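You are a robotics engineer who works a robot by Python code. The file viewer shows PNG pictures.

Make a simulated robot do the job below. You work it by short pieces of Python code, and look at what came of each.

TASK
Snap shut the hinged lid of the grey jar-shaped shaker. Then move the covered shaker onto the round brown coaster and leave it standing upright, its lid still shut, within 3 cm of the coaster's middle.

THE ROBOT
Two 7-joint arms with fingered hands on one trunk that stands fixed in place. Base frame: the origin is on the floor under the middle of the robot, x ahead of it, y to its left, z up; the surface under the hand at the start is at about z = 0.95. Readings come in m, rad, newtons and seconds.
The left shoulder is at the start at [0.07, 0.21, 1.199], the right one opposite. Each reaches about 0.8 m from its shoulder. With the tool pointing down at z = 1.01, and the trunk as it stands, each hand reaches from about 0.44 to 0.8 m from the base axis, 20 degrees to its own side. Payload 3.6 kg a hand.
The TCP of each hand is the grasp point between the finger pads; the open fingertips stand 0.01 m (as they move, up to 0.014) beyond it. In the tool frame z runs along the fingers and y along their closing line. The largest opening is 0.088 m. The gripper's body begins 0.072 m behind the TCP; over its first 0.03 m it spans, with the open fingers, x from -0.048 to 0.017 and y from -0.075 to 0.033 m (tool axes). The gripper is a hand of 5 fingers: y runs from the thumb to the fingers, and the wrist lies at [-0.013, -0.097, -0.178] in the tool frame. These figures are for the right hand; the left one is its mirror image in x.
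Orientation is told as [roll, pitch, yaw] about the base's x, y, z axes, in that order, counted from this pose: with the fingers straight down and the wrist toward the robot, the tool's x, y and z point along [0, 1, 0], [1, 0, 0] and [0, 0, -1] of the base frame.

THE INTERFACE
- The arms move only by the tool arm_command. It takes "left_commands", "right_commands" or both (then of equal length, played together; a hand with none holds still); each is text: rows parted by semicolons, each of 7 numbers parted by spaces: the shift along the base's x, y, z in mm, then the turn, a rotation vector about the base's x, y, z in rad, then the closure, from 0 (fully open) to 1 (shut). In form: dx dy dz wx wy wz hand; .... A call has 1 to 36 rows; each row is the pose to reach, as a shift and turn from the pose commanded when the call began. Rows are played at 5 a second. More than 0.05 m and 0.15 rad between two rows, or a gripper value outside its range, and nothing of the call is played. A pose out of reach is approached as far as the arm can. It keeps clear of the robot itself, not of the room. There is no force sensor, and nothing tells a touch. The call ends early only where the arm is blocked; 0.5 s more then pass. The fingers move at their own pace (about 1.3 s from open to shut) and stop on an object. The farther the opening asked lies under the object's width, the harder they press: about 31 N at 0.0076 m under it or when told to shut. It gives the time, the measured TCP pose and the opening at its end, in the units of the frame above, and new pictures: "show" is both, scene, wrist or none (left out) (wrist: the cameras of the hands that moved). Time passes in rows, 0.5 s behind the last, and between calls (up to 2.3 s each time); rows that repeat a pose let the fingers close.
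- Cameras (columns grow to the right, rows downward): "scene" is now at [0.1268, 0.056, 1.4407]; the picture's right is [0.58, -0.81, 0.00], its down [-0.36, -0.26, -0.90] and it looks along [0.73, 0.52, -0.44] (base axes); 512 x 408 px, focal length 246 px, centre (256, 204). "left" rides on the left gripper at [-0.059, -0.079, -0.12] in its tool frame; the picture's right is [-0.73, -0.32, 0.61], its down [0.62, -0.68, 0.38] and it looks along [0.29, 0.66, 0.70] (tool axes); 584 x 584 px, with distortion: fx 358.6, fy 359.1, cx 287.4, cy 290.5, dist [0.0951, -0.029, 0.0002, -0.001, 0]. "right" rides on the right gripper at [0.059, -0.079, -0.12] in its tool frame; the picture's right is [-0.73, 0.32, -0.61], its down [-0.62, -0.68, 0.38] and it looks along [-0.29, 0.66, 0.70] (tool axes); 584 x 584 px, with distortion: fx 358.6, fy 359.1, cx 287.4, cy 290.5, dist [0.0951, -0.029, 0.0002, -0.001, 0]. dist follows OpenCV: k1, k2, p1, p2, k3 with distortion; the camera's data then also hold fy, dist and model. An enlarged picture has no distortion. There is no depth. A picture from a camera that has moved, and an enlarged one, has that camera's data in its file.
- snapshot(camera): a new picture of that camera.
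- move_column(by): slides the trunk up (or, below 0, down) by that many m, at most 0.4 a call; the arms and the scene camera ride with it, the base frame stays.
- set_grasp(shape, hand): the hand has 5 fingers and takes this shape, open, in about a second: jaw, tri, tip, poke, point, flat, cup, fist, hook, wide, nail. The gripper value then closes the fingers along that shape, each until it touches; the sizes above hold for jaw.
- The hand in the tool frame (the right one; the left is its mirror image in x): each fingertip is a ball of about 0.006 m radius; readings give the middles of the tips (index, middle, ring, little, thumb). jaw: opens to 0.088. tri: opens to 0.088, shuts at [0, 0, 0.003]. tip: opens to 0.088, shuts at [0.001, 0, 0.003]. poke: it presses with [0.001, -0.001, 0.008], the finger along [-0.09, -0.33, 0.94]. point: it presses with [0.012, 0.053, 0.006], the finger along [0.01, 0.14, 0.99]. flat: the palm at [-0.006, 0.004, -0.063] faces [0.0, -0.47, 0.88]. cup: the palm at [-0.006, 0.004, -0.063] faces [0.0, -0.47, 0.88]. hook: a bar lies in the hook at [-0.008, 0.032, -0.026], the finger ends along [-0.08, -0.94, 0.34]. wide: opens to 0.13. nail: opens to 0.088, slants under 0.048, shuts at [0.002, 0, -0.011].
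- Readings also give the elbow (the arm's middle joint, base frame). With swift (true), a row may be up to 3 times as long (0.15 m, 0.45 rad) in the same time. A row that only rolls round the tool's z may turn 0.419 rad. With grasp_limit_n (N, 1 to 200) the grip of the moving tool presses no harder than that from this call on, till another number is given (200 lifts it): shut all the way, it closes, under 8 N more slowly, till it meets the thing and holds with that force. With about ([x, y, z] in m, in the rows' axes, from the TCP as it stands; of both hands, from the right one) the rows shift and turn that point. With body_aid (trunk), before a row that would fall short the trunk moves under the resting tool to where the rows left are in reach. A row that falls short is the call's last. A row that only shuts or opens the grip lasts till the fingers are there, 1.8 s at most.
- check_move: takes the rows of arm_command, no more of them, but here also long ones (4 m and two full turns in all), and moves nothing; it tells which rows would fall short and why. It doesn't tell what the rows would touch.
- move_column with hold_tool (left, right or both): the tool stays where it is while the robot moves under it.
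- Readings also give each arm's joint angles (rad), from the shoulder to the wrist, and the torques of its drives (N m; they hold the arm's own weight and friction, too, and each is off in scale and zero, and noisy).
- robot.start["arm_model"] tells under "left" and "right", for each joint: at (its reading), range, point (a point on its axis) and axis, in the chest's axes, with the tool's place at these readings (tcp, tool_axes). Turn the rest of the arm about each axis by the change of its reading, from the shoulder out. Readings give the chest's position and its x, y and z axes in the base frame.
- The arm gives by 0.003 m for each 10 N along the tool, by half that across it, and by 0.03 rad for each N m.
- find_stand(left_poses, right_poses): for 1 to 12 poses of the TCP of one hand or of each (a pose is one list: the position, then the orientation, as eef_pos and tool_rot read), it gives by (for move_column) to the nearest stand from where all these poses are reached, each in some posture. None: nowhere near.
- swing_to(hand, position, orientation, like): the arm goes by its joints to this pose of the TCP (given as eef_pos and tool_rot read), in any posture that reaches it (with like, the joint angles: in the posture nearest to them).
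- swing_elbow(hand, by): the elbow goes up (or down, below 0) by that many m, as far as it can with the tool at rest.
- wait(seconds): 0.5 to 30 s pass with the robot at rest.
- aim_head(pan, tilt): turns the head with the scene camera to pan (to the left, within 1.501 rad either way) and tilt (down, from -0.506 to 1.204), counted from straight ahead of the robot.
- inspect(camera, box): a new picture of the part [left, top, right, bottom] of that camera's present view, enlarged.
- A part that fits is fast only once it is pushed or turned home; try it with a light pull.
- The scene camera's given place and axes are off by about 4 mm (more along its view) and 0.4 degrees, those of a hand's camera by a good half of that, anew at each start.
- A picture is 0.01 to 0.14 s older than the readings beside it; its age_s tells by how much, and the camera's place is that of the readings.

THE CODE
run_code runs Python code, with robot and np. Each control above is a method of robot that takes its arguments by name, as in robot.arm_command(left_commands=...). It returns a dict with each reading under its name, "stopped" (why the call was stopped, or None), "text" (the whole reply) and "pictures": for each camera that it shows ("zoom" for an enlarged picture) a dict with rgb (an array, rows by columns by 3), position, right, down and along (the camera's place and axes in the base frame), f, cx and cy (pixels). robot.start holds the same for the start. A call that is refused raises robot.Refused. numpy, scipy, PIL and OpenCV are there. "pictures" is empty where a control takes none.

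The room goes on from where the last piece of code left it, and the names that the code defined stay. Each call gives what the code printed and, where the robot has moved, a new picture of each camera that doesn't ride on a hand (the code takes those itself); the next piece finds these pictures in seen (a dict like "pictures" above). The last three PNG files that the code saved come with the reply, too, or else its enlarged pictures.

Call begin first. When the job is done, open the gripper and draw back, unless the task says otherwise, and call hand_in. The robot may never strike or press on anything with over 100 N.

Request:
begin()

```text
The code runs in /workdir/runs/start0.
clock: 0.0
left_eef_pos: [0.2853, 0.3358, 1.4015]
left_tool_rot: [-0.001, 0.001, 0.0]
left_gripper_width: 0.0876
left_shape: jaw
left_fingertips: [[-0.0049, 0.0492, 0.0016], [0.0091, 0.0501, 0.003], [0.0229, 0.0503, -0.0005], [0.0356, 0.0481, -0.0151], [0.0, -0.0505, 0.0007]]
left_joint angles: [0.63, 2.557, 0.054, 1.782, 2.548, -1.41, 0.162]
left_joint torques: [-1.01, 5.19, 2.68, -4.06, -0.07, 0.51, 0.01]
left_elbow: [-0.0587, 0.377, 1.4235]
right_eef_pos: [0.4091, 0.0379, 1.4017]
right_tool_rot: [0.0, 0.002, 0.002]
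right_gripper_width: 0.0876
right_shape: jaw
right_fingertips: [[0.0053, 0.0488, 0.0022], [-0.009, 0.0499, 0.0034], [-0.023, 0.0505, 0.0001], [-0.0363, 0.0479, -0.0161], [0.0001, -0.0499, 0.0011]]
right_joint angles: [2.908, 0.079, -2.072, 1.321, -0.787, 1.41, -2.147]
right_joint torques: [6.14, 4.44, 1.24, -2.75, -0.3, -0.34, 0.07]
right_elbow: [0.1502, -0.2068, 1.4958]
trunk travel left (down, up): [-0.735, 0.205]
chest position: [0.0004, 0.0014, 1.1985]
chest axes: [[1.0, 0.0004, -0.0009], [-0.0004, 1.0, -0.0011], [0.0009, 0.0011, 1.0]]
head pan, tilt: [0.623, 0.456]
at 0 s; pictures: scene
```

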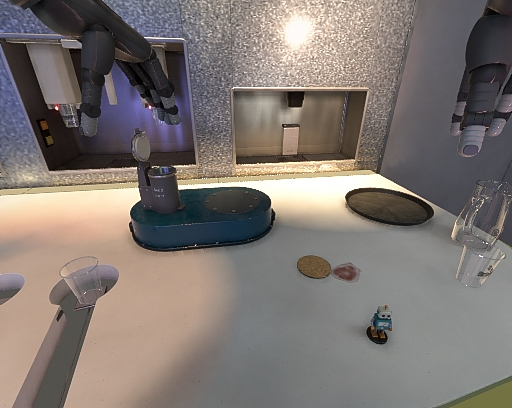

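```python
s=robot.start
print(s.keys())
for k,v in s['pictures'].items():
    print(k,{a:(b if a!='rgb' else b.shape) for a,b in v.items()})
print(s['text'])
print(s['arm_model'])
z=robot.inspect(camera='scene',box=[110,115,210,230])
z2=robot.inspect(camera='scene',box=[100,110,400,350])
print(z['text'])
```

```text
dict_keys(['stopped', 'text', 'clock', 'left_eef_pos', 'left_tool_rot', 'left_gripper_width', 'left_shape', 'left_fingertips', 'left_joint angles', 'left_joint torques', 'left_elbow', 'right_eef_pos', 'right_tool_rot', 'right_gripper_width', 'right_shape', 'right_fingertips', 'right_joint angles', 'right_joint torques', 'right_elbow', 'trunk travel left (down, up)', 'chest position', 'chest axes', 'head pan, tilt', 'pictures', 'arm_model'])
scene {'position': array([0.1268, 0.056 , 1.4407]), 'right': array([ 5.837e-01, -8.120e-01,  4.000e-04]), 'down': array([-0.3579, -0.2577, -0.8975]), 'along': array([ 0.7288,  0.5237, -0.4411]), 'f': 245.9, 'cx': 256.0, 'cy': 204.0, 'age_s': 0.042, 'rgb': (408, 512, 3)}
right {'position': array([0.3294, 0.0978, 1.5222]), 'right': array([ 0.3247, -0.7254,  0.607 ]), 'down': array([-0.6804, -0.6249, -0.3828]), 'along': array([ 0.657 , -0.2887, -0.6964]), 'f': 358.6, 'cx': 287.4, 'cy': 290.5, 'fy': 359.1, 'dist': array([ 0.0951, -0.029 ,  0.0002, -0.001 ,  0.    ]), 'model': 'radial', 'age_s': 0.033, 'rgb': (584, 584, 3)}
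left {'position': array([0.2052, 0.2757, 1.5223]), 'right': array([-0.322 , -0.7271, -0.6063]), 'down': array([-0.682 ,  0.6223, -0.3841]), 'along': array([ 0.6567,  0.2898, -0.6963]), 'f': 358.6, 'cx': 287.4, 'cy': 290.5, 'fy': 359.1, 'dist': array([ 0.0951, -0.029 ,  0.0002, -0.001 ,  0.    ]), 'model': 'radial', 'age_s': 0.048, 'rgb': (584, 584, 3)}
clock: 0.0
left_eef_pos: [0.2853, 0.3358, 1.4015]
left_tool_rot: [-0.001, 0.001, 0.0]
left_gripper_width: 0.0876
left_shape: jaw
left_fingertips: [[-0.0049, 0.0492, 0.0016], [0.0091, 0.0501, 0.003], [0.0229, 0.0503, -0.0005], [0.0356, 0.0481, -0.0151], [0.0, -0.0505, 0.0007]]
left_joint angles: [0.63, 2.557, 0.054, 1.782, 2.548, -1.41, 0.162]
left_joint torques: [-1.01, 5.19, 2.68, -4.06, -0.07, 0.51, 0.01]
left_elbow: [-0.0587, 0.377, 1.4235]
right_eef_pos: [0.4091, 0.0379, 1.4017]
right_tool_rot: [0.0, 0.002, 0.002]
right_gripper_width: 0.0876
right_shape: jaw
right_fingertips: [[0.0053, 0.0488, 0.0022], [-0.009, 0.0499, 0.0034], [-0.023, 0.0505, 0.0001], [-0.0363, 0.0479, -0.0161], [0.0001, -0.0499, 0.0011]]
right_joint angles: [2.908, 0.079, -2.072, 1.321, -0.787, 1.41, -2.147]
right_joint torques: [6.14, 4.44, 1.24, -2.75, -0.3, -0.34, 0.07]
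right_elbow: [0.1502, -0.2068, 1.4958]
trunk travel left (down, up): [-0.735, 0.205]
chest position: [0.0004, 0.0014, 1.1985]
chest axes: [[1.0, 0.0004, -0.0009], [-0.0004, 1.0, -0.0011], [0.0009, 0.0011, 1.0]]
head pan, tilt: [0.623, 0.456]
{'left': {'at': [0.63006, 2.55726, 0.0548, 1.78111, 2.54818, -1.40988, 0.16301], 'range': [[-1.15192, 2.96706], [-0.40143, 2.56563], [-2.56563, 2.56563], [0.03491, 2.51327], [-2.86234, 2.86234], [-1.41372, 1.41372], [-3.00197, 3.00197]], 'point': [[0.0689, 0.141, 0.0004], [0.0689, 0.2089, 0.0004], [0.0236, 0.2596, 0.0625], [-0.0591, 0.3765, 0.2251], [0.0131, 0.377, 0.2908], [0.1862, 0.3452, 0.3817], [0.2193, 0.3453, 0.3378]], 'axis': [[0.0, -1.0, -0.0011], [0.8075, -0.0007, 0.5899], [0.492, -0.5508, -0.6742], [0.3692, 0.8333, -0.4115], [-0.8738, 0.1604, -0.4591], [-0.129, -0.9867, -0.0992], [-0.6027, -0.0014, 0.7979]], 'slides': [False, False, False, False, False, False, False], 'tcp': [0.2833, 0.3329, 0.204], 'tool_axes': [[-0.0005, 1.0, 0.0013], [1.0, 0.0005, 0.0012], [0.0012, 0.0013, -1.0]]}, 'right': {'at': [2.90737, 0.07837, -2.0724, 1.32104, -0.78767, 1.4097, -2.14745], 'range': [[-1.15192, 2.96706], [-0.40143, 2.56563], [-2.56563, 2.56563], [0.03491, 2.51327], [-2.86234, 2.86234], [-1.41372, 1.41372], [-3.00197, 3.00197]], 'point': [[0.0689, -0.1437, 0.0], [0.0689, -0.2117, 0.0], [0.0901, -0.219, 0.0892], [0.1537, -0.2105, 0.2962], [0.2057, -0.142, 0.3423], [0.3098, 0.0219, 0.3814], [0.3429, 0.022, 0.3375]], 'axis': [[0.0, -1.0, -0.0011], [0.9729, 0.0003, -0.2312], [0.2305, -0.0793, 0.9698], [-0.8443, 0.4791, 0.2399], [0.5257, 0.8274, 0.1975], [-0.6693, 0.5456, -0.5043], [0.6026, 0.0015, -0.7981]], 'slides': [False, False, False, False, False, False, False], 'tcp': [0.4068, 0.0348, 0.2037], 'tool_axes': [[-0.0005, 1.0, 0.0014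], [1.0, 0.0005, 0.0009], [0.0009, 0.0014, -1.0]]}}
3.55 times; it has an f, cx and cy of its own
at 0 s; pictures: 002_zoom.png, 003_zoom.png
```

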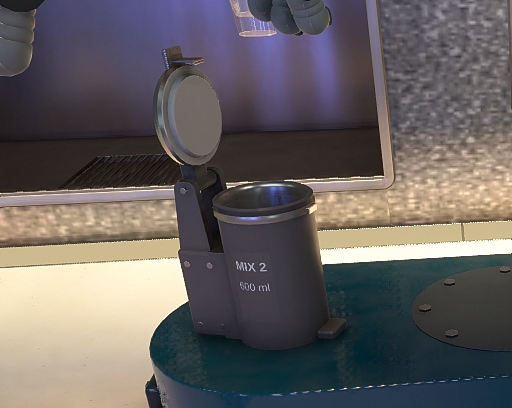

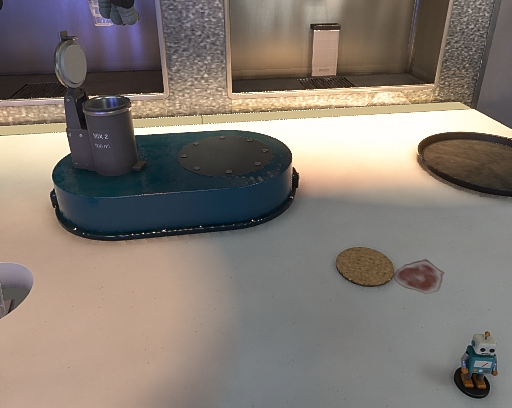

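```python
import cv2
from PIL import Image
from scipy.spatial.transform import Rotation as Rot
def save(p,name,scale=1):
    im=Image.fromarray(p['rgb'] if isinstance(p,dict) else p)
    if scale!=1: im=im.resize((int(im.width*scale),int(im.height*scale)),Image.LANCZOS)
    im.save(name)
def ray(p,u,v):
    if 'dist' in p and p.get('dist') is not None:
        K=np.array([[p['f'],0,p['cx']],[0,p.get('fy',p['f']),p['cy']],[0,0,1]])
        x,y=cv2.undistortPoints(np.array([[[u,v]]],float),K,np.array(p['dist']))[0,0]
    else:
        x=(u-p['cx'])/p['f'];y=(v-p['cy'])/p.get('fy',p['f'])
    d=np.array(p['along'])+x*np.array(p['right'])+y*np.array(p['down'])
    return np.array(p['position']),d/np.linalg.norm(d)
def onz(p,u,v,z):
    o,d=ray(p,u,v);return o+d*(z-o[2])/d[2]
def proj(p,X):
    X=np.atleast_2d(X)-np.array(p['position'])
    c=np.stack([X@p['right'],X@p['down'],X@p['along']],1)
    x=c[:,0]/c[:,2];y=c[:,1]/c[:,2]
    if 'dist' in p and p.get('dist') is not None:
        k1,k2,p1,p2,k3=p['dist'];r2=x*x+y*y;f=1+k1*r2+k2*r2*r2+k3*r2**3
        x,y=x*f+2*p1*x*y+p2*(r2+2*x*x),y*f+p1*(r2+2*y*y)+2*p2*x*y
    return np.stack([p['cx']+p['f']*x,p['cy']+p.get('fy',p['f'])*y],1)
def tri(obs):
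    A=np.zeros((3,3));b=np.zeros(3)
    for p,u,v in obs:
        o,d=ray(p,u,v);M=np.eye(3)-np.outer(d,d);A+=M;b+=M@o
    X=np.linalg.solve(A,b)
    return X,[np.round(proj(p,X)[0]-[u,v],1) for p,u,v in obs]
P0=robot.start['pictures']
Z0=z['pictures']['zoom'];Z1=z2['pictures']['zoom']
save(P0['left'],'l.png');save(P0['right'],'r.png');save(P0['scene'],'s.png',2)
print(onz(P0['scene'],314,266,0.95),onz(Z1,365,267,0.95))
print({k:v for k,v in Z0.items() if k!='rgb'})
```

```text
[0.69760982 0.25248668 0.95      ] [0.69342757 0.25030279 0.95      ]
{'position': array([0.1268, 0.056 , 1.4407]), 'right': array([ 5.837e-01, -8.120e-01,  4.000e-04]), 'down': array([-0.3579, -0.2577, -0.8975]), 'along': array([ 0.7288,  0.5237, -0.4411]), 'f': 872.6, 'cx': 596.6, 'cy': 315.8, 'age_s': 0.042}
at 0 s; pictures: l.png, r.png, s.png
```

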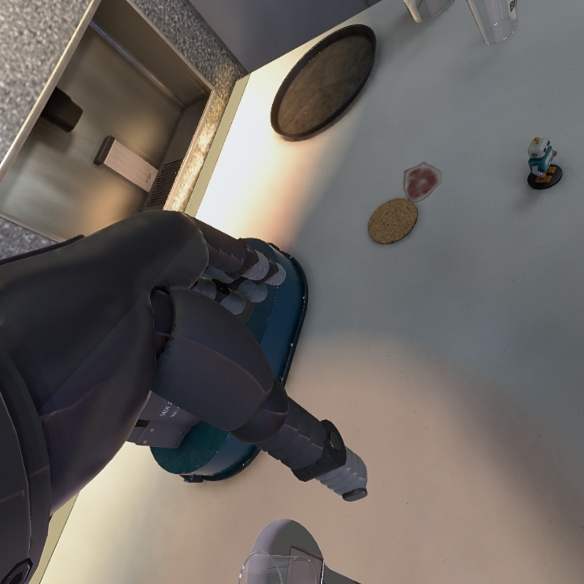

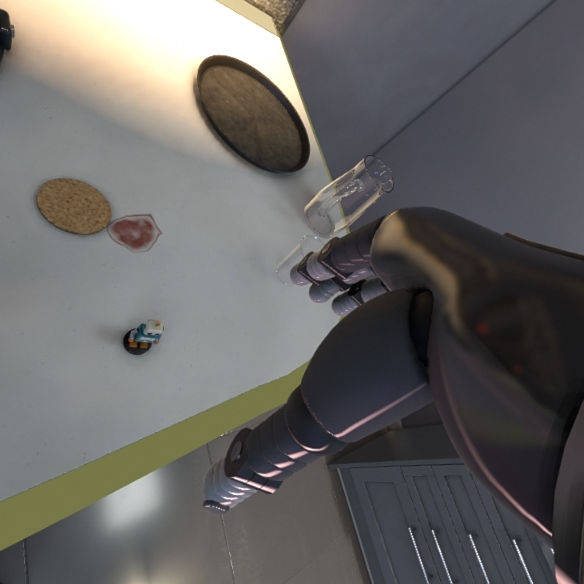

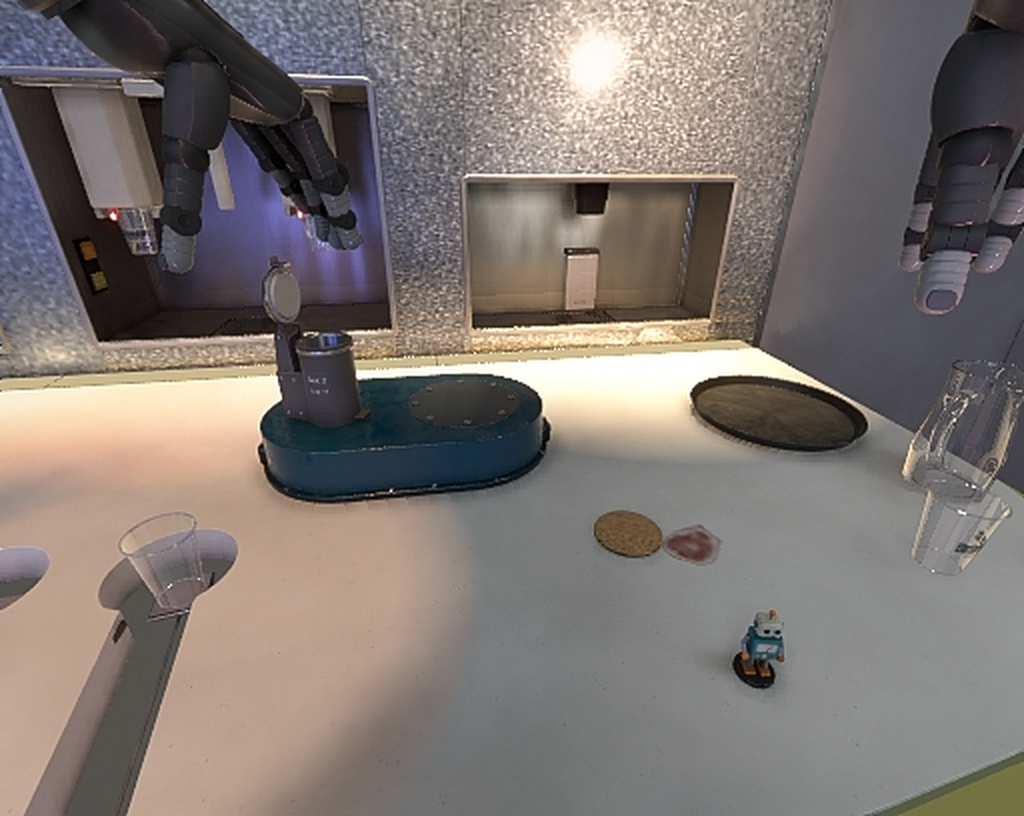

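```python
print(tri([(P0['scene'],314,266.7),(P0['left'],392.5,220.7),(P0['right'],74,206)]))
print(tri([(P0['scene'],377,334.5),(P0['left'],545,177),(P0['right'],138,340)]))
a=robot.inspect(camera='left',box=[110,370,230,490])['pictures']['zoom']
b=robot.inspect(camera='scene',box=[120,120,180,185])['pictures']['zoom']
c=robot.inspect(camera='scene',box=[125,160,195,220])['pictures']['zoom']
save(a,'a.png');save(b,'b.png',2);save(c,'c.png',2)
```

```text
(array([0.69405941, 0.25117061, 0.95742951]), [array([ 0.2, -1.8]), array([-1.2,  2.3]), array([2.1, 4.1])])
(array([0.57489951, 0.04957446, 0.94764148]), [array([ 0.2, -1.4]), array([-2.9,  2. ]), array([0.9, 3.3])])
at 0 s; pictures: a.png, b.png, c.png
```

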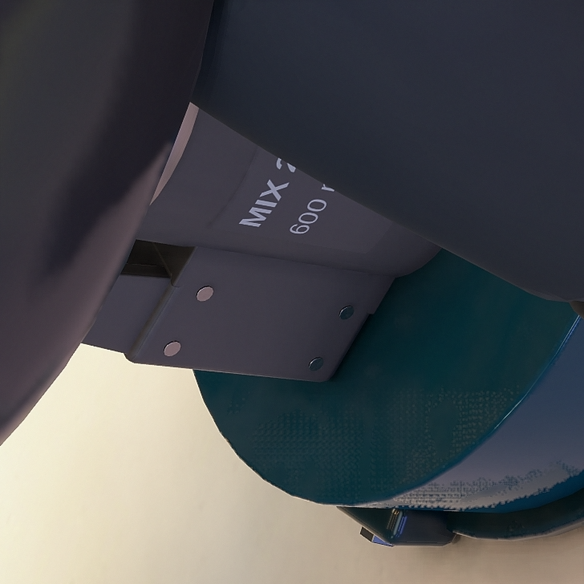

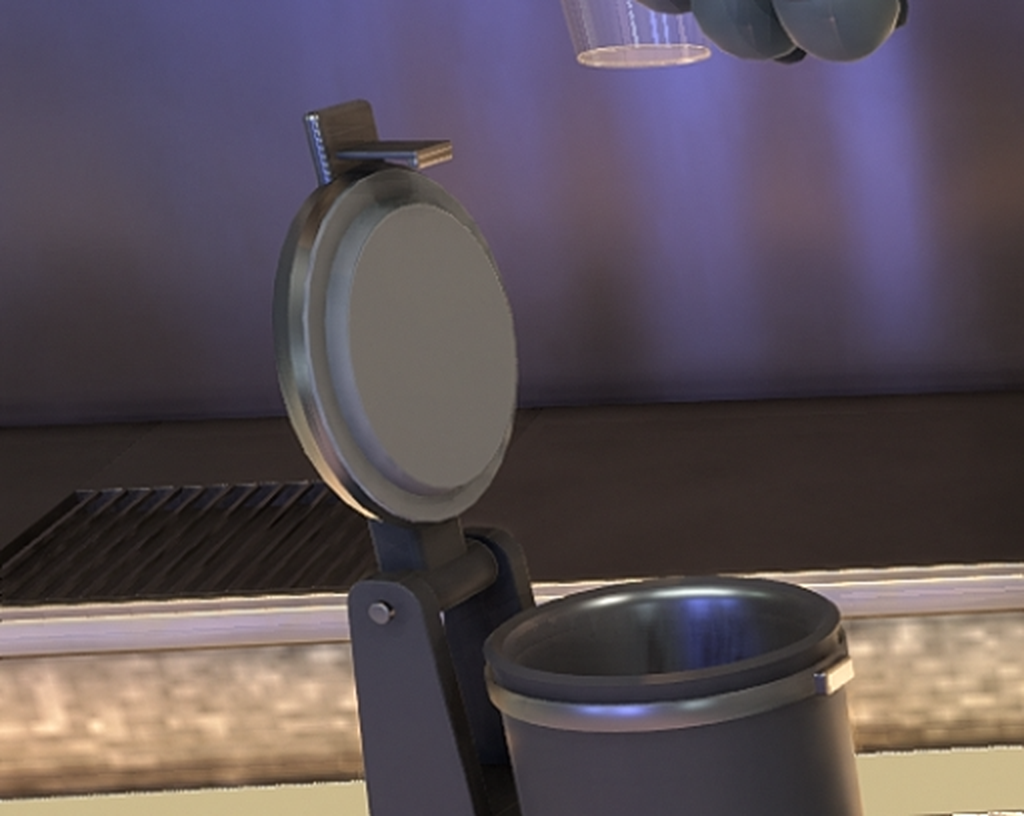

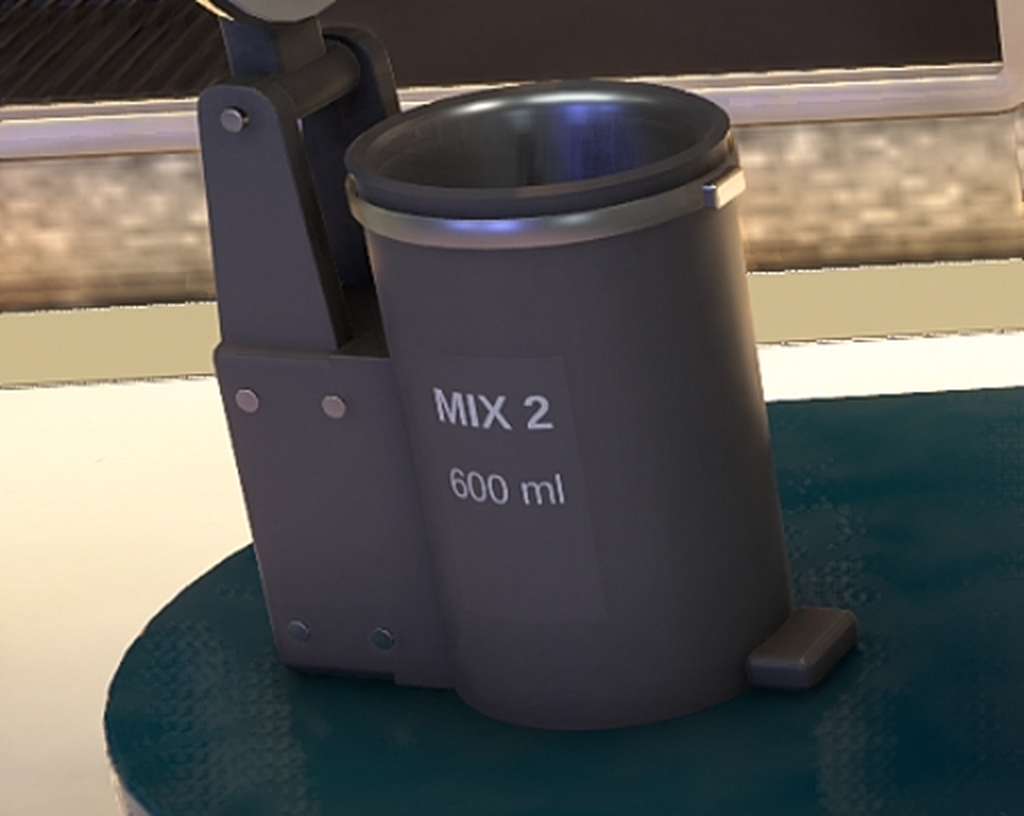

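```python
for (ua,va),(uc,vc) in [((205,293),(334,405)),((172,348),(247,400)),((346,312),(382,637)),((316,364),(298,631))]:
    print(tri([(a,ua,va),(c,uc/2,vc/2)]))
```

```text
(array([0.52940958, 0.78266309, 1.12648741]), [array([ 1.2, 15.9]), array([10.8, -4.9])])
(array([0.51971689, 0.80372776, 1.12595017]), [array([ 1. , 16.8]), array([11.5, -4.9])])
(array([0.53066326, 0.78475748, 1.06242071]), [array([ 1.4, 15.8]), array([11.1, -5.1])])
(array([0.52034014, 0.8048922 , 1.06234047]), [array([ 1.1, 16.2]), array([11.4, -5. ])])
at 0 s; pictures: none, as the robot has not moved
```

```python
print(c['f'],b['f'],a['f'])
r=robot.aim_head(pan=1.1,tilt=0.55)
S1=r['pictures']['scene'];save(S1,'s1.png',2)
r=robot.aim_head(pan=0.0,tilt=0.7)
S2=r['pictures']['scene'];save(S2,'s2.png',2)
r=robot.aim_head(pan=0.8,tilt=0.5)
S3=r['pictures']['scene']
print(r['text'])
```

```text
1672.4 1543.8 1787.9
clock: 4.6
left_eef_pos: [0.2856, 0.3357, 1.4016]
left_tool_rot: [-0.001, 0.003, 0.0]
left_gripper_width: 0.0876
left_shape: jaw
left_fingertips: [[-0.0049, 0.0492, 0.0016], [0.0091, 0.0501, 0.003], [0.0229, 0.0503, -0.0005], [0.0356, 0.0481, -0.0151], [0.0, -0.0505, 0.0007]]
left_joint angles: [0.628, 2.557, 0.056, 1.78, 2.548, -1.41, 0.164]
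left_joint torques: [-0.83, 4.83, 2.72, -4.09, -0.05, 0.52, 0.01]
left_elbow: [-0.0572, 0.374, 1.4253]
right_eef_pos: [0.4092, 0.0377, 1.4015]
right_tool_rot: [-0.002, 0.002, 0.002]
right_gripper_width: 0.0876
right_shape: jaw
right_fingertips: [[0.0053, 0.0488, 0.0022], [-0.009, 0.0499, 0.0034], [-0.023, 0.0505, 0.0001], [-0.0363, 0.0479, -0.0161], [0.0001, -0.0499, 0.0011]]
right_joint angles: [2.906, 0.079, -2.072, 1.321, -0.787, 1.41, -2.149]
right_joint torques: [5.68, 4.1, 1.17, -2.64, -0.32, -0.35, 0.06]
right_elbow: [0.1554, -0.208, 1.4928]
trunk travel left (down, up): [-0.735, 0.205]
chest position: [0.0004, 0.0015, 1.1985]
chest axes: [[1.0, 0.0, -0.0009], [0.0, 1.0, -0.0012], [0.0009, 0.0012, 1.0]]
head pan, tilt: [0.799, 0.497]
at 5 s; pictures: scene, s1.png, s2.png
```

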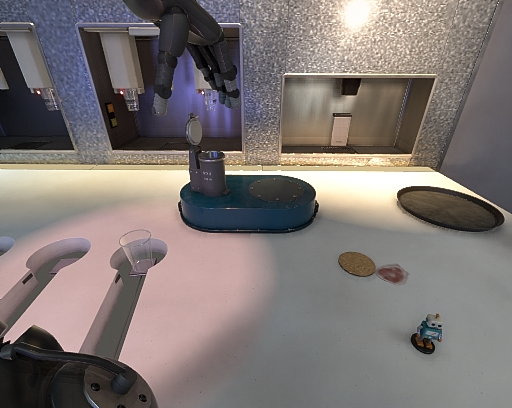

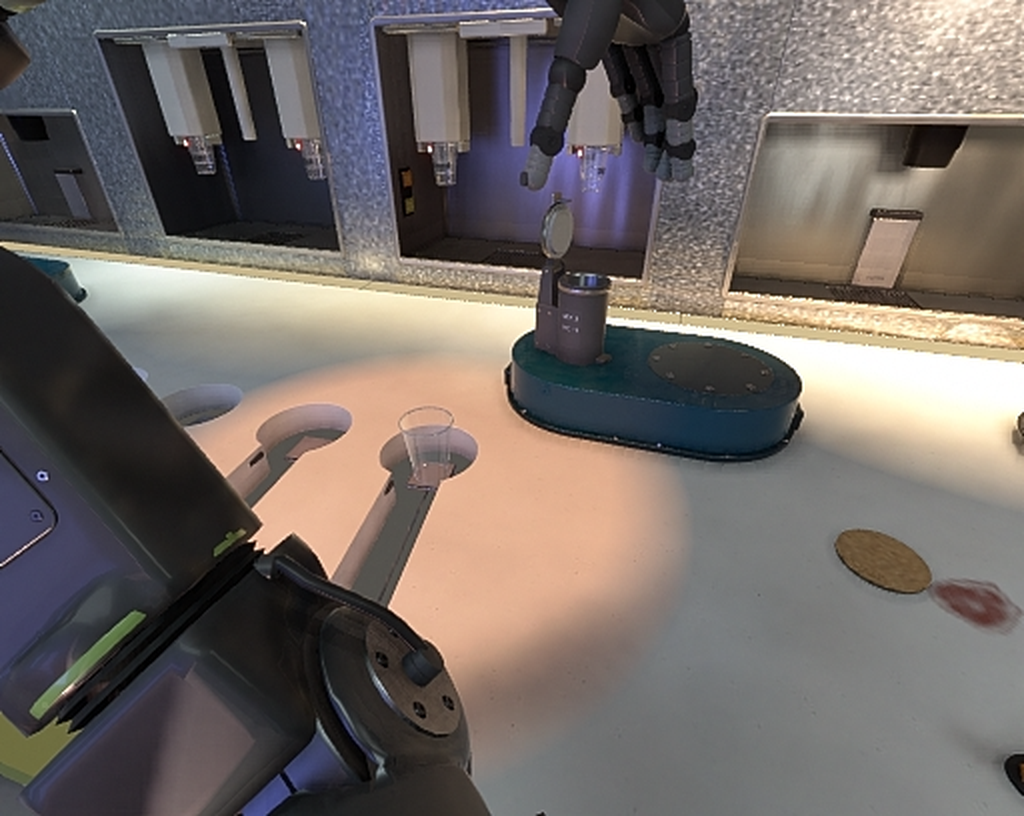

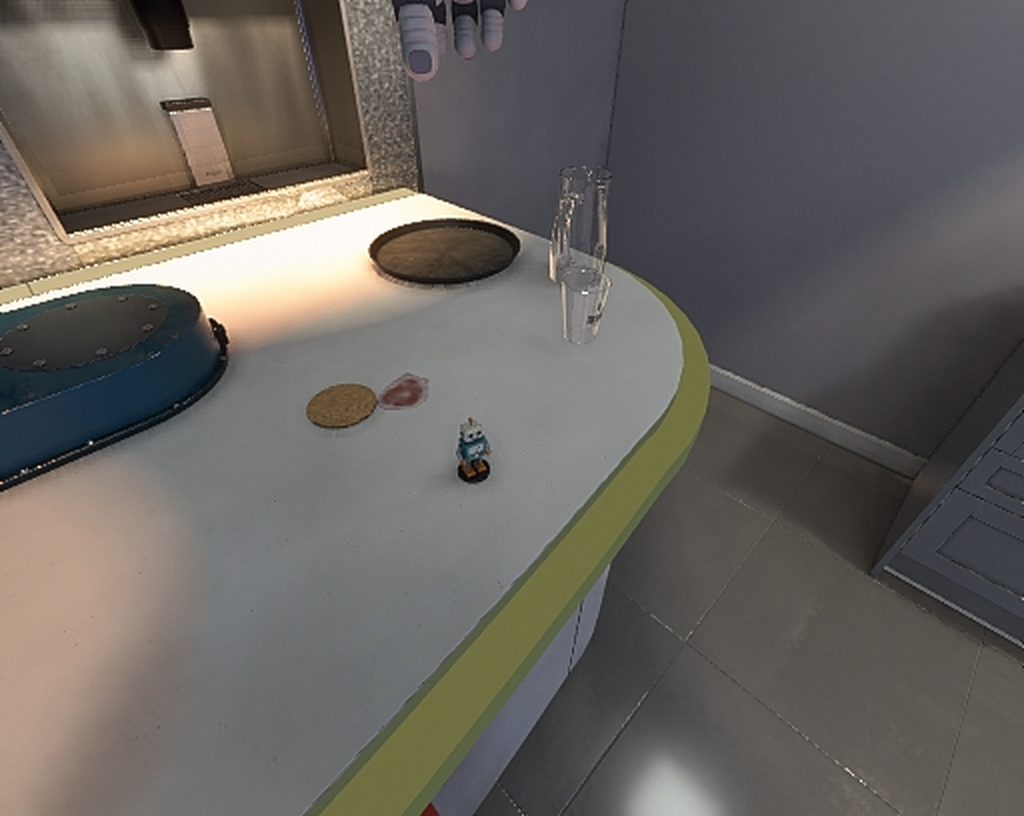

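```python
np.set_printoptions(precision=4,suppress=True)
for n,(u,v) in dict(cup=(140,270),base_l=(186,226),base_front=(250,233),base_r=(312,226),wall1=(100,166),wall2=(400,168),coaster=(356,264),toy=(423,345)).items():
    print(n,onz(S3,u,v,0.95))
for zz in [1.0,1.02,1.04,1.06]:
    print(zz,onz(c,590/2,728/2,zz),onz(c,290/2,670/2,zz))
def Rtool(rpy):
    R0=np.array([[0,1,0],[1,0,0],[0,0,-1.]]).T
    return Rot.from_euler('xyz',rpy).as_matrix()@R0
def rpy_of(R):
    R0=np.array([[0,1,0],[1,0,0],[0,0,-1.]]).T
    return Rot.from_matrix(R@R0.T).as_euler('xyz')
print(S3['position'],S1['position'],S2['position'])
```

```text
cup [0.241  0.6573 0.95  ]
base_l [0.4455 0.7632 0.95  ]
base_front [0.5793 0.5737 0.95  ]
base_r [0.7661 0.4515 0.95  ]
wall1 [0.4113 1.6603 0.95  ]
wall2 [1.6159 0.4443 0.95  ]
coaster [0.6927 0.2516 0.95  ]
toy [0.5652 0.0473 0.95  ]
1.0 [0.5904 0.8075 1.    ] [0.5618 0.9068 1.    ]
1.02 [0.5693 0.7734 1.02  ] [0.5421 0.8682 1.02  ]
1.04 [0.5483 0.7393 1.04  ] [0.5223 0.8296 1.04  ]
1.06 [0.5272 0.7052 1.06  ] [0.5026 0.791  1.06  ]
[0.1156 0.0678 1.4367] [0.0927 0.0826 1.4321] [0.1372 0.0019 1.4187]
at 5 s; pictures: none, as the robot has not moved
```

```python
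from scipy.optimize import least_squares
AM=robot.start['arm_model']
def fk(hand,q,chest=None,full=False):
    m=AM[hand]
    R=np.eye(3);t=np.zeros(3);pts=[]
    for i in range(7):
        p=np.array(m['point'][i]);ax=np.array(m['axis'][i]);ax=ax/np.linalg.norm(ax)
        pts.append(R@p+t)
        Ri=Rot.from_rotvec(ax*(q[i]-m['at'][i])).as_matrix()
        t=t+R@(p-Ri@p);R=R@Ri
    ch=np.array(last['chest position']) if chest is None else np.array(chest)
    P=R@np.array(m['tcp'])+t+ch;Rt=R@np.array(m['tool_axes']).T
    if full: return P,Rt,np.array(pts)+ch
    return P,Rt
last=r
def pose(hand):
    return np.array(last[hand+'_eef_pos']),Rtool(last[hand+'_tool_rot'])
def ik(hand,P,R,q0,chest=None,w=0.002):
    rg=np.array(AM[hand]['range'])
    def f(q):
        p,Rr=fk(hand,q,chest)
        return np.r_[p-P,0.2*Rot.from_matrix(Rr@R.T).as_rotvec(),w*(q-q0)]
    s=least_squares(f,np.clip(q0,rg[:,0]+0.021,rg[:,1]-0.021),bounds=(rg[:,0]+0.02,rg[:,1]-0.02))
    e=f(s.x);return s.x,np.linalg.norm(e[:3]),np.linalg.norm(e[3:6])/0.2
grip={'left':0.0,'right':0.0}
def rows_for(hand,wps,step=0.035,rstep=0.11,P0_=None,R0_=None):
    p0,R0=pose(hand)
    if P0_ is not None:p0=P0_
    if R0_ is not None:R0=R0_
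    rows=[];pp,Rp,gp=p0,R0,grip[hand]
    for wp in wps:
        P,R,g=wp[:3]
        P=pp if P is None else np.array(P,float);R=Rp if R is None else R;g=gp if g is None else g
        rv=Rot.from_matrix(R@Rp.T).as_rotvec()
        n=max(1,int(np.ceil(max(np.linalg.norm(P-pp)/step,np.linalg.norm(rv)/rstep))))
        if len(wp)>3:n=max(n,wp[3])
        for i in range(1,n+1):
            s=i/n;p=pp+(P-pp)*s;Ri=Rot.from_rotvec(rv*s).as_matrix()@Rp
            w=Rot.from_matrix(Ri@R0.T).as_rotvec()
            rows.append(' '.join('%.2f'%x for x in (p-p0)*1000)+' '+' '.join('%.4f'%x for x in w)+' %.3f'%(gp+(g-gp)*s))
        pp,Rp,gp=P,R,g
    return rows,gp
def brief(r,hand):
    print('t',r['clock'],'stopped',r['stopped'],'pos',r[hand+'_eef_pos'],'rot',r[hand+'_tool_rot'],'w',r[hand+'_gripper_width'])
    print('  q',r[hand+'_joint angles'],'tq',r[hand+'_joint torques'],'elbow',r[hand+'_elbow'],'chest',r['chest position'])
def move(hand,wps,step=0.035,rstep=0.11,check=False,**kw):
    global last
    rows,g=rows_for(hand,wps,step,rstep)
    if check:
        rr=robot.check_move(**{hand+'_commands':';'.join(rows)});print(rr['text']);return rr
    rr=robot.arm_command(**{hand+'_commands':';'.join(rows)},**kw)
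    last=rr;grip[hand]=g;brief(rr,hand)
    return rr
for h in ['left','right']:
    print(fk(h,np.array(last[h+'_joint angles']))[0],pose(h)[0])
move('right',[([0.52,0.12,1.36],Rtool([0,0,1.2]),0)],check=True)
```

```text
[0.2841 0.3343 1.4026] [0.2856 0.3357 1.4016]
[0.4073 0.0362 1.4019] [0.4092 0.0377 1.4015]
right hand would fall short: row 9, 10, 11 (row 9: joint 6, 7 at its end (1 is at the shoulder); short by 0.006 m and 0.052 rad; another posture of the arm reaches the last pose; with body_aid the robot looks for a place from which the rows are in reach)
right fingertips at the last pose, as now bent (base frame): [[0.532, 0.166, 1.359], [0.545, 0.162, 1.358], [0.559, 0.157, 1.361], [0.57, 0.151, 1.377], [0.501, 0.072, 1.359]]
at 5 s; pictures: scene
```

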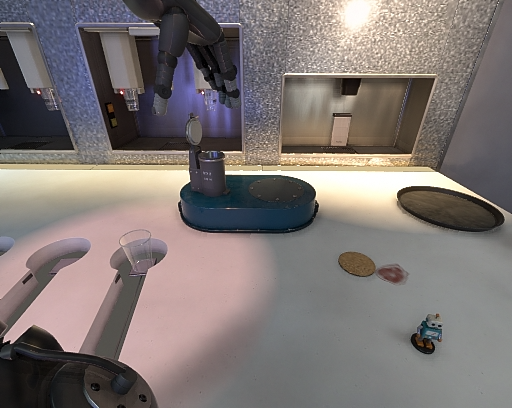

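```python
rr=move('right',[([0.55,0.12,1.36],Rtool([0,-0.35,1.05]),0)],check=True)
if 'fall short' not in rr['text']:
    rr=move('right',[([0.55,0.12,1.36],Rtool([0,-0.35,1.05]),0)],show='wrist')
    R1=rr['pictures']['right'];save(R1,'r.png');print(proj(R1,[0.56,0.8,1.15]))
```

```text
right hand would fall short: row 11 (row 11: joint 7 at its end (1 is at the shoulder); short by 0.008 m and 0.052 rad; another posture of the arm reaches the last pose; with body_aid the robot looks for a place from which the rows are in reach)
right fingertips at the last pose, as now bent (base frame): [[0.568, 0.162, 1.376], [0.581, 0.156, 1.375], [0.592, 0.148, 1.378], [0.6, 0.135, 1.392], [0.526, 0.079, 1.342]]
at 5 s; pictures: scene
```

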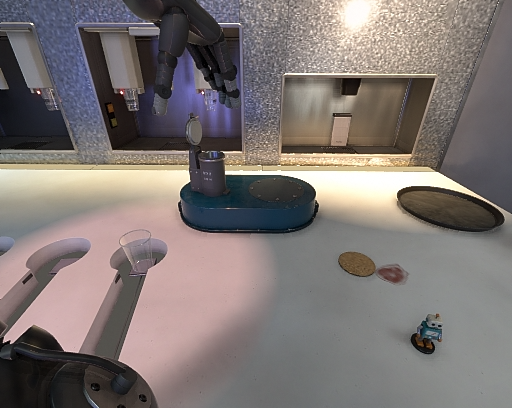

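```python
rr=move('right',[([0.54,0.11,1.365],Rtool([0,-0.3,0.88]),0)],show='wrist')
R1=rr['pictures']['right'];save(R1,'r.png');print(proj(R1,[0.56,0.8,1.15]))
u,v=proj(R1,[0.56,0.8,1.15])[0]
d=robot.inspect(camera='right',box=[int(max(0,u-80)),int(v-80),int(max(0,u-80))+160,int(v+80)])['pictures']['zoom'];save(d,'d.png',1.5)
```

```text
t 7.8 stopped None pos [0.5379, 0.1097, 1.3669] rot [-0.001, -0.307, 0.874] w 0.0873
  q [2.334, 0.182, -1.716, 1.175, -1.04, 0.915, -2.941] tq [11.17, 3.17, 4.99, -1.39, 0.04, -0.74, 0.1] elbow [0.2952, -0.2372, 1.4067] chest [0.0025, -0.0002, 1.1986]
[[31.4727 27.2095]]
Traceback (most recent call last):
  File "code9", line 5, in <module>
    d=robot.inspect(camera='right',box=[int(max(0,u-80)),int(v-80),int(max(0,u-80))+160,int(v+80)])['pictures']['zoom'];save(d,'d.png',1.5)
      ~~~~~~~~~~~~~^^^^^^^^^^^^^^^^^^^^^^^^^^^^^^^^^^^^^^^^^^^^^^^^^^^^^^^^^^^^^^^^^^^^^^^^^^^^^^^^
Refused: -52 is not a number from 0 to 584
at 8 s; pictures: scene, r.png
```

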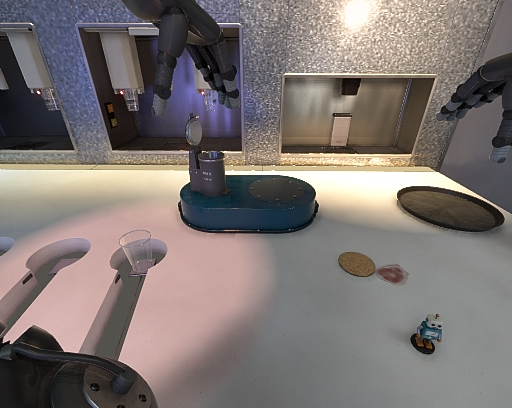

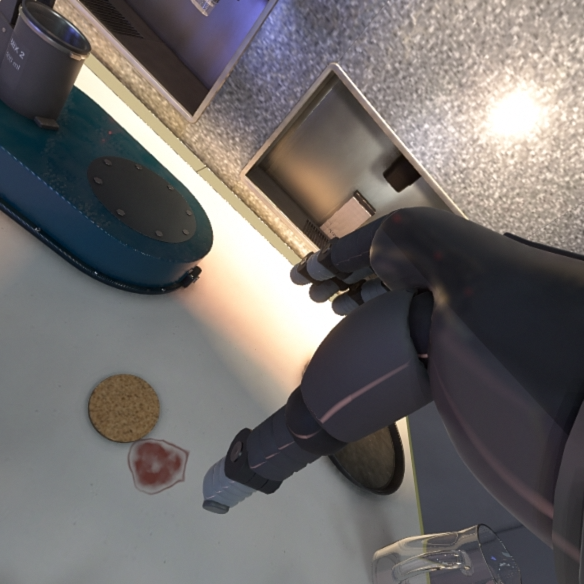

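```python
CAM={'left':dict(p=np.array([-0.059,-0.079,-0.12]),r=np.array([-0.73,-0.32,0.61]),d=np.array([0.62,-0.68,0.38]),a=np.array([0.29,0.66,0.70])),
     'right':dict(p=np.array([0.059,-0.079,-0.12]),r=np.array([-0.73,0.32,-0.61]),d=np.array([-0.62,-0.68,0.38]),a=np.array([-0.29,0.66,0.70]))}
def viewpose(hand,target,campos,uv,q0,w=0.02,wp=0.5):
    C=CAM[hand];rg=np.array(AM[hand]['range'])
    dt=C['a']+C['r']*(uv[0]-287.4)/358.6+C['d']*(uv[1]-290.5)/359.1;dt/=np.linalg.norm(dt)
    def f(q):
        P,R=fk(hand,q);cp=P+R@C['p'];dd=np.array(target)-cp;dd/=np.linalg.norm(dd)
        return np.r_[wp*(cp-campos),R@dt-dd,w*(q-q0)]
    s=least_squares(f,np.clip(q0,rg[:,0]+0.16,rg[:,1]-0.16),bounds=(rg[:,0]+0.15,rg[:,1]-0.15))
    P,R=fk(hand,s.x);return s.x,P,R,P+R@C['p']
q0=np.array(last['right_joint angles'])
q,P,R,cp=viewpose('right',[0.56,0.8,1.17],np.array([0.55,0.1,1.42]),(170,170),q0)
print(q,P,rpy_of(R),cp)
move('right',[(P,R,0)],check=True)
```

```text
[ 1.8928 -0.0427 -1.5054  0.7432 -0.5443  1.1313 -2.5498] [0.5199 0.1928 1.2968] [1.1549 0.2633 0.7165] [0.5389 0.0954 1.4163]
every row is in reach
right fingertips at the last pose, as now bent (base frame): [[0.555, 0.227, 1.286], [0.556, 0.222, 1.273], [0.559, 0.214, 1.262], [0.57, 0.196, 1.257], [0.484, 0.161, 1.308]]
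at 8 s; pictures: scene
```

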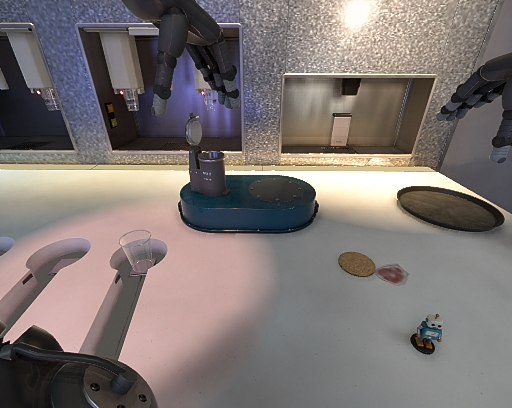

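```python
rr=move('right',[(P,R,0)],show='wrist')
R1=rr['pictures']['right'];save(R1,'r.png')
def zoom(cam,pic,X,half):
    u,v=proj(pic,X)[0];H,W=pic['rgb'].shape[:2]
    l=int(np.clip(u-half,0,W-2*half));t=int(np.clip(v-half,0,H-2*half))
    return robot.inspect(camera=cam,box=[l,t,l+2*half,t+2*half])['pictures']['zoom']
d=zoom('right',R1,[0.56,0.8,1.16],75);save(d,'d.png',1.5)
```

```text
t 11.1 stopped None pos [0.5206, 0.1922, 1.2961] rot [1.159, 0.261, 0.722] w 0.0873
  q [1.902, -0.03, -1.532, 0.756, -0.504, 1.124, -2.566] tq [13.59, 1.72, 5.09, 0.1, 0.73, -0.52, 0.01] elbow [0.3577, -0.174, 1.2997] chest [0.0026, 0.0013, 1.1977]
at 11 s; pictures: scene, r.png, d.png
```

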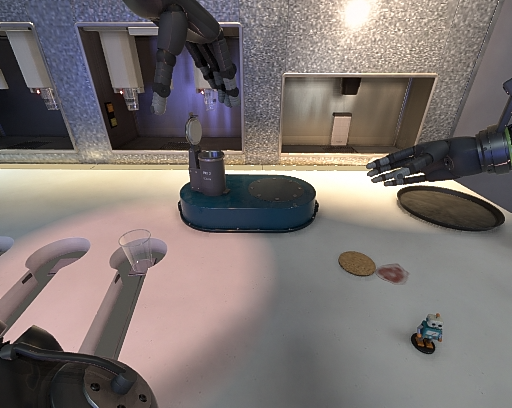

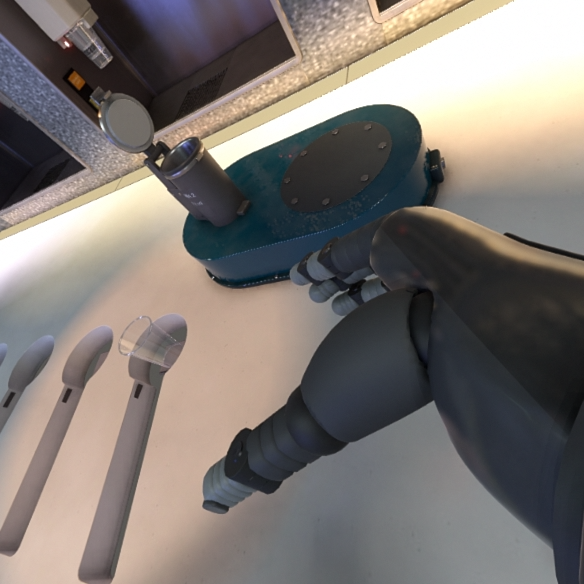

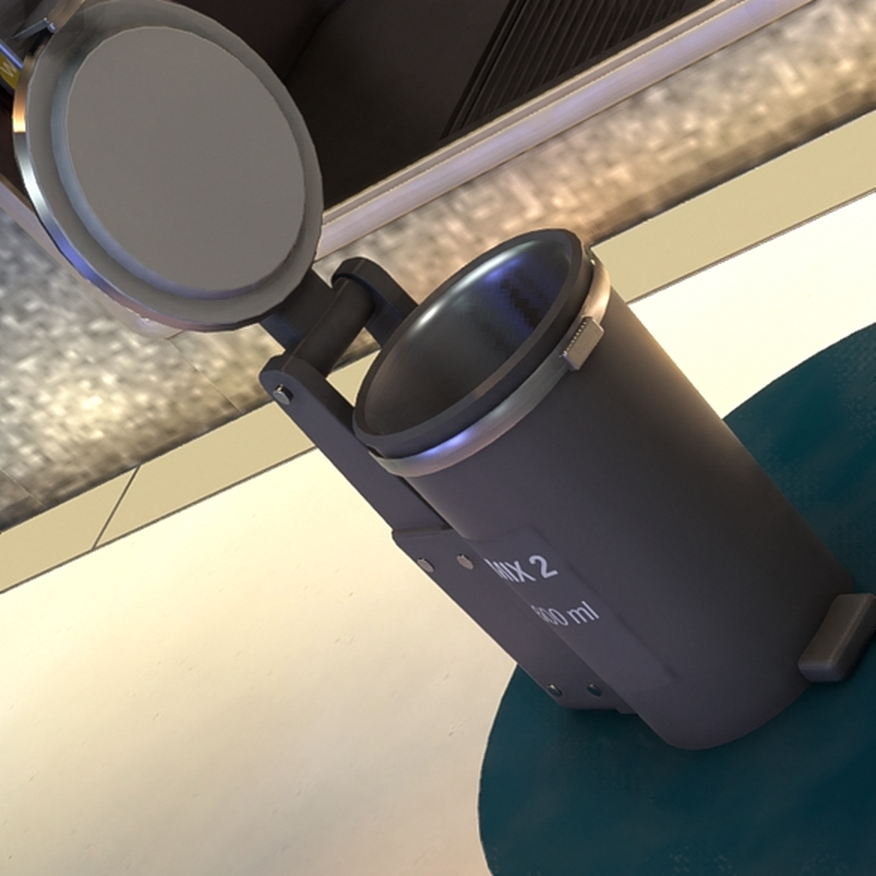

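```python
pts={'r1':((465,561),(334,405)),'r2':((426,565),(247,400)),'r3':((595,689),(382,637)),'r4':((555,690),(298,631)),'pin':((281,394),(232,120)),
'catchL':((577,370),(716,207)),'footL':((838,679),(812,686))}
for k,((ud,vd),(uc,vc)) in pts.items():
    print(k,tri([(d,ud/1.5,vd/1.5),(c,uc/2,vc/2)]))
print('coaster',tri([(R1,0,0),(c,0,0)]) if False else '')
e=zoom('right',R1,[0.54,0.82,1.25],50);save(e,'e.png',1.5)
```

```text
r1 (array([0.5394, 0.8128, 1.1161]), [array([4.4, 4.6]), array([-2.3, -5.6])])
r2 (array([0.5288, 0.8343, 1.1157]), [array([4.2, 4.4]), array([-2.3, -5.5])])
r3 (array([0.5403, 0.8153, 1.0494]), [array([3.8, 3.9]), array([-2.3, -4.9])])
r4 (array([0.5297, 0.8365, 1.0494]), [array([3.8, 3.9]), array([-2.3, -5. ])])
pin (array([0.535 , 0.8235, 1.1902]), [array([5.3, 5.7]), array([-2.3, -6.6])])
catchL (array([0.6022, 0.7318, 1.1672]), [array([4.6, 5.3]), array([-2. , -5.5])])
footL (array([0.5999, 0.7195, 1.0396]), [array([4.8, 5.2]), array([-2.9, -5.9])])
coaster
at 11 s; pictures: e.png
```

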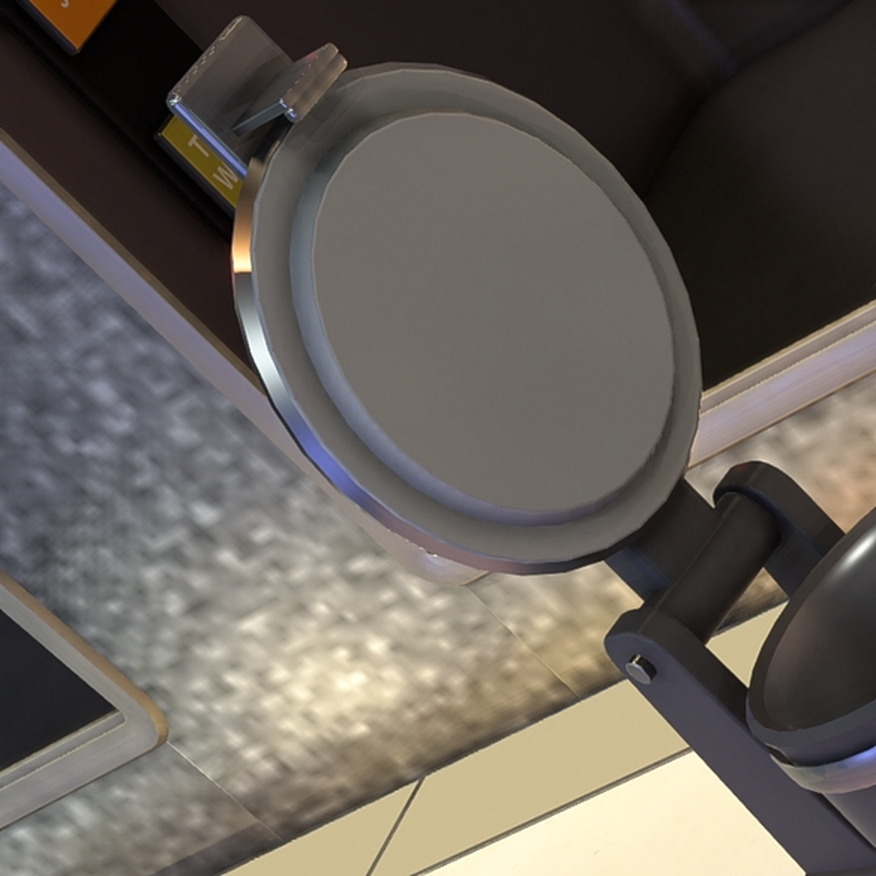

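```python
def circ(C,r,n,N=360):
    n=np.array(n,float);n/=np.linalg.norm(n);u=np.cross(n,[0.3,0.1,0.9]);u/=np.linalg.norm(u);v=np.cross(n,u)
    t=np.linspace(0,2*np.pi,N);return np.array(C)+r*(np.outer(np.cos(t),u)+np.outer(np.sin(t),v))
def cres(obs,X):
    out=[]
    for p,sc,uv in obs:
        q=proj(p,X)
        for u in np.array(uv)/sc:
            A=q[:-1];B=q[1:];t=np.clip(((u-A)*(B-A)).sum(1)/((B-A)**2).sum(1),0,1)
            out.append(np.min(np.linalg.norm(A+(B-A)*t[:,None]-u,axis=1)))
    return np.array(out)
rimobs=[(c,2,[(346,160),(400,113),(480,90),(590,80),(690,96),(731,127),(600,188),(480,200),(380,188)]),
(d,1.5,[(355,420),(372,365),(420,305),(480,258),(545,229),(578,240),(583,280),(555,330),(490,395),(420,437),(375,443)])]
for ob in [rimobs,rimobs[:1],rimobs[1:]]:
    if len(ob)==2:
        s=least_squares(lambda x:cres(ob,circ(x[:3],x[3],[0,0,1])),[0.585,0.77,1.18,0.045]);zz=s.x[2]
    else:
        s=least_squares(lambda x:cres(ob,circ([x[0],x[1],zz],x[2],[0,0,1])),[0.585,0.77,0.045])
    print(s.x,np.abs(s.fun).mean())
lidobs=[(b,2,[(350,320),(365,245),(410,205),(460,222),(505,300),(517,380),(495,455),(450,488),(400,470),(362,400)]),
(e,1.5,[(314,250),(340,155),(430,113),(540,140),(630,225),(673,350),(650,450),(560,511),(450,490),(350,380)])]
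def nn(az,el):return np.array([np.cos(el)*np.cos(az),np.cos(el)*np.sin(az),np.sin(el)])
s=least_squares(lambda x:cres(lidobs,circ(x[:3],x[3],nn(x[4],x[5]))),[0.55,0.82,1.26,0.036,-1.1,0.1]);print(s.x,np.abs(s.fun).mean())
for k,((ue,ve),(ub,vb)) in dict(tabL=((172,100),(310,118)),tabR=((243,17),(366,101)),hookL=((291,118),(417,165)),hookR=((345,62),(451,155)),pin=((639,670),(379,613))).items():
    print(k,tri([(e,ue/1.5,ve/1.5),(b,ub/2,vb/2)]))
```

```text
[0.589  0.7842 1.1786 0.0463] 4.909309899449586
[0.5853 0.7735 0.0452] 0.961273668469638
[0.5892 0.7902 0.0466] 1.9537533871101151
[ 0.5646  0.8207  1.2568  0.0366 -1.0776  0.0048] 3.8874293213462052
tabL (array([0.5479, 0.8288, 1.314 ]), [array([ 9.5, 10.7]), array([-1.6, -6.7])])
tabR (array([0.5682, 0.8374, 1.3146]), [array([ 9. , 10.5]), array([-1.5, -6.4])])
hookL (array([0.5608, 0.807 , 1.3029]), [array([ 9.3, 10.7]), array([-1.5, -6.5])])
hookR (array([0.5754, 0.8155, 1.3023]), [array([ 8.6, 10.1]), array([-1.4, -6.1])])
pin (array([0.5349, 0.8234, 1.19  ]), [array([7.5, 8.1]), array([-2. , -5.8])])
at 11 s; pictures: none, as the robot has not moved
```

```python
JC=np.array([0.588,0.781]);azf=np.radians(-63.8)
F=np.array([np.cos(azf),np.sin(azf),0]);S=np.array([-F[1],F[0],0]);UP=np.array([0,0,1.])
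HG=np.r_[JC,1.190]-0.0615*F
print(HG,F,S)
def az(a):a=np.radians(a);return np.array([np.cos(a),np.sin(a),0])
def Rgrasp(yaz,beta,flip):
    y=az(yaz);h=az(yaz+90 if flip else yaz-90);b_=np.radians(beta)
    z=h*np.cos(b_)-UP*np.sin(b_);return np.stack([np.cross(y,z),y,z],1)
rng=np.random.default_rng(0)
def iks(hand,P,R,n=12,chest=None):
    rg=np.array(AM[hand]['range']);out=[]
    for i in range(n):
        q0=rng.uniform(rg[:,0],rg[:,1])*0.8
        q,ep,er=ik(hand,P,R,q0,chest,w=0.0003)
        out.append((round(ep+0.2*er,4),q))
    out.sort(key=lambda x:x[0]);return out
# max reach
s=least_squares(lambda q:fk('left',q)[0]-np.array([0.8,1.0,1.2]),[1.5,0.8,0,0.3,0,0,0],bounds=np.array(AM['left']['range']).T)
Pm,Rm,pts_=fk('left',s.x,full=True);print(s.x,Pm,np.linalg.norm(Pm-pts_[1]),pts_)
for yaz,beta,flip in [(0,0,1),(0,20,1),(-10,20,1),(10,10,1),(130,0,0),(140,0,0)]:
    print(yaz,beta,flip)
    for e_,q in iks('left',np.r_[JC,1.125],Rgrasp(yaz,beta,flip),6)[:4]:print('   ',e_,q.round(2),fk('left',q,full=True)[2][3].round(2))
```

```text
[0.5608 0.8362 1.19  ] [ 0.4415 -0.8973  0.    ] [0.8973 0.4415 0.    ]
[ 1.4316  0.828   0.0276  0.1944 -0.2523  0.0608 -0.2466] [0.6165 0.801  1.1995] 0.803749181680482 [[0.0715 0.1423 1.1981]
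 [0.0716 0.2102 1.1981]
 [0.1332 0.2781 1.1896]
 [0.2804 0.4368 1.1987]
 [0.3442 0.508  1.1792]
 [0.479  0.6519 1.1992]
 [0.5168 0.6908 1.2078]]
0 0 1
    0.0 [ 1.82  0.56  2.5   0.75 -2.65  0.44 -1.52] [0.32 0.39 1.24]
    0.0 [ 1.19  0.44  1.06  0.75 -0.22 -0.19 -2.18] [0.32 0.36 1.11]
    0.0 [ 1.38  0.39  1.48  0.75 -2.82  0.2  -0.08] [0.34 0.35 1.15]
    0.0 [ 1.02  0.57  0.62  0.75 -0.54 -0.27 -1.32] [0.3  0.39 1.09]
0 20 1
    0.0 [ 1.2   0.62  0.62  0.65 -0.39 -0.59 -1.36] [0.3  0.4  1.13]
    0.0 [-1.13  2.38 -0.18  0.65 -2.01  0.17 -2.57] [0.28 0.43 1.27]
    0.0 [ 1.12  0.77  0.16  0.65 -0.13 -0.63 -1.07] [0.28 0.43 1.13]
    0.0 [ 1.25  1.02 -0.77  0.65  0.3  -0.61 -0.59] [0.25 0.46 1.16]
-10 20 1
    0.0 [ 1.04  0.89  0.02  0.72 -2.79  0.62  1.85] [0.25 0.45 1.13]
    0.0 [ 2.    0.67  2.54  0.72 -0.94 -0.22  2.98] [0.29 0.41 1.27]
    0.0 [ 2.    0.67  2.54  0.72 -0.94 -0.22  2.98] [0.29 0.41 1.27]
    0.0 [ 1.04  0.92 -0.05  0.72  0.38 -0.61 -1.25] [0.25 0.45 1.13]
10 10 1
    0.0 [ 1.69  0.92 -2.16  0.52  0.47 -0.62  0.21] [0.28 0.44 1.21]
    0.0 [ 1.21  0.85 -0.5   0.52 -0.36 -0.64 -0.34] [0.28 0.43 1.15]
    0.0 [ 1.64  0.48  2.    0.52 -0.62  0.15 -2.83] [0.33 0.37 1.2 ]
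    0.0 [ 1.21  0.6   0.49  0.52 -1.03 -0.47 -0.72] [0.31 0.4  1.14]
130 0 0
    0.0 [ 1.02  0.76 -0.1   0.56 -0.99 -0.76  2.98] [0.28 0.42 1.11]
    0.0 [ 1.64  0.53  2.39  0.56  1.7  -0.55 -2.42] [0.33 0.38 1.19]
    0.0 [1.34 0.43 1.46 0.56 0.1  0.36 0.2 ] [0.33 0.37 1.14]
    0.0 [ 1.58  0.94 -2.19  0.56 -2.84  0.91  0.38] [0.27 0.44 1.18]
140 0 0
    0.0114 [ 1.37  0.75 -1.39  0.19 -0.16 -0.93 -2.98] [0.31 0.4  1.16]
    0.0114 [ 1.49  0.61  2.5   0.19  2.07 -0.78 -2.84] [0.31 0.4  1.16]
    0.0174 [ 1.15  0.6   0.37  0.43 -1.57 -0.8   2.98] [0.31 0.39 1.12]
    0.0174 [ 1.15  0.6   0.37  0.43 -1.57 -0.8   2.98] [0.31 0.39 1.12]
at 11 s; pictures: none, as the robot has not moved
```

```python
for sh in ['poke','wide','flat']:
    last=robot.set_grasp(shape=sh,hand='left');print(sh,last['left_fingertips'],last['left_gripper_width'])
save(robot.snapshot(camera='left')['pictures']['left'],'l.png')
```

```text
poke [[-0.0013, 0.0058, 0.0038], [0.0067, -0.0031, -0.0367], [0.0202, -0.0067, -0.043], [0.0326, -0.0078, -0.0473], [-0.0098, 0.0008, -0.0314]] 0.0
wide [[-0.0032, 0.068, -0.008], [0.0092, 0.0687, -0.0098], [0.0244, 0.0668, -0.0109], [0.0376, 0.0596, -0.0244], [0.0001, -0.0672, -0.0093]] 0.1193
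flat [[-0.0089, 0.0803, -0.0198], [0.0096, 0.0901, -0.0163], [0.0265, 0.0819, -0.0203], [0.0452, 0.0639, -0.0311], [-0.0451, 0.0414, -0.0378]] 0.0807
at 14 s; pictures: scene, l.png
```

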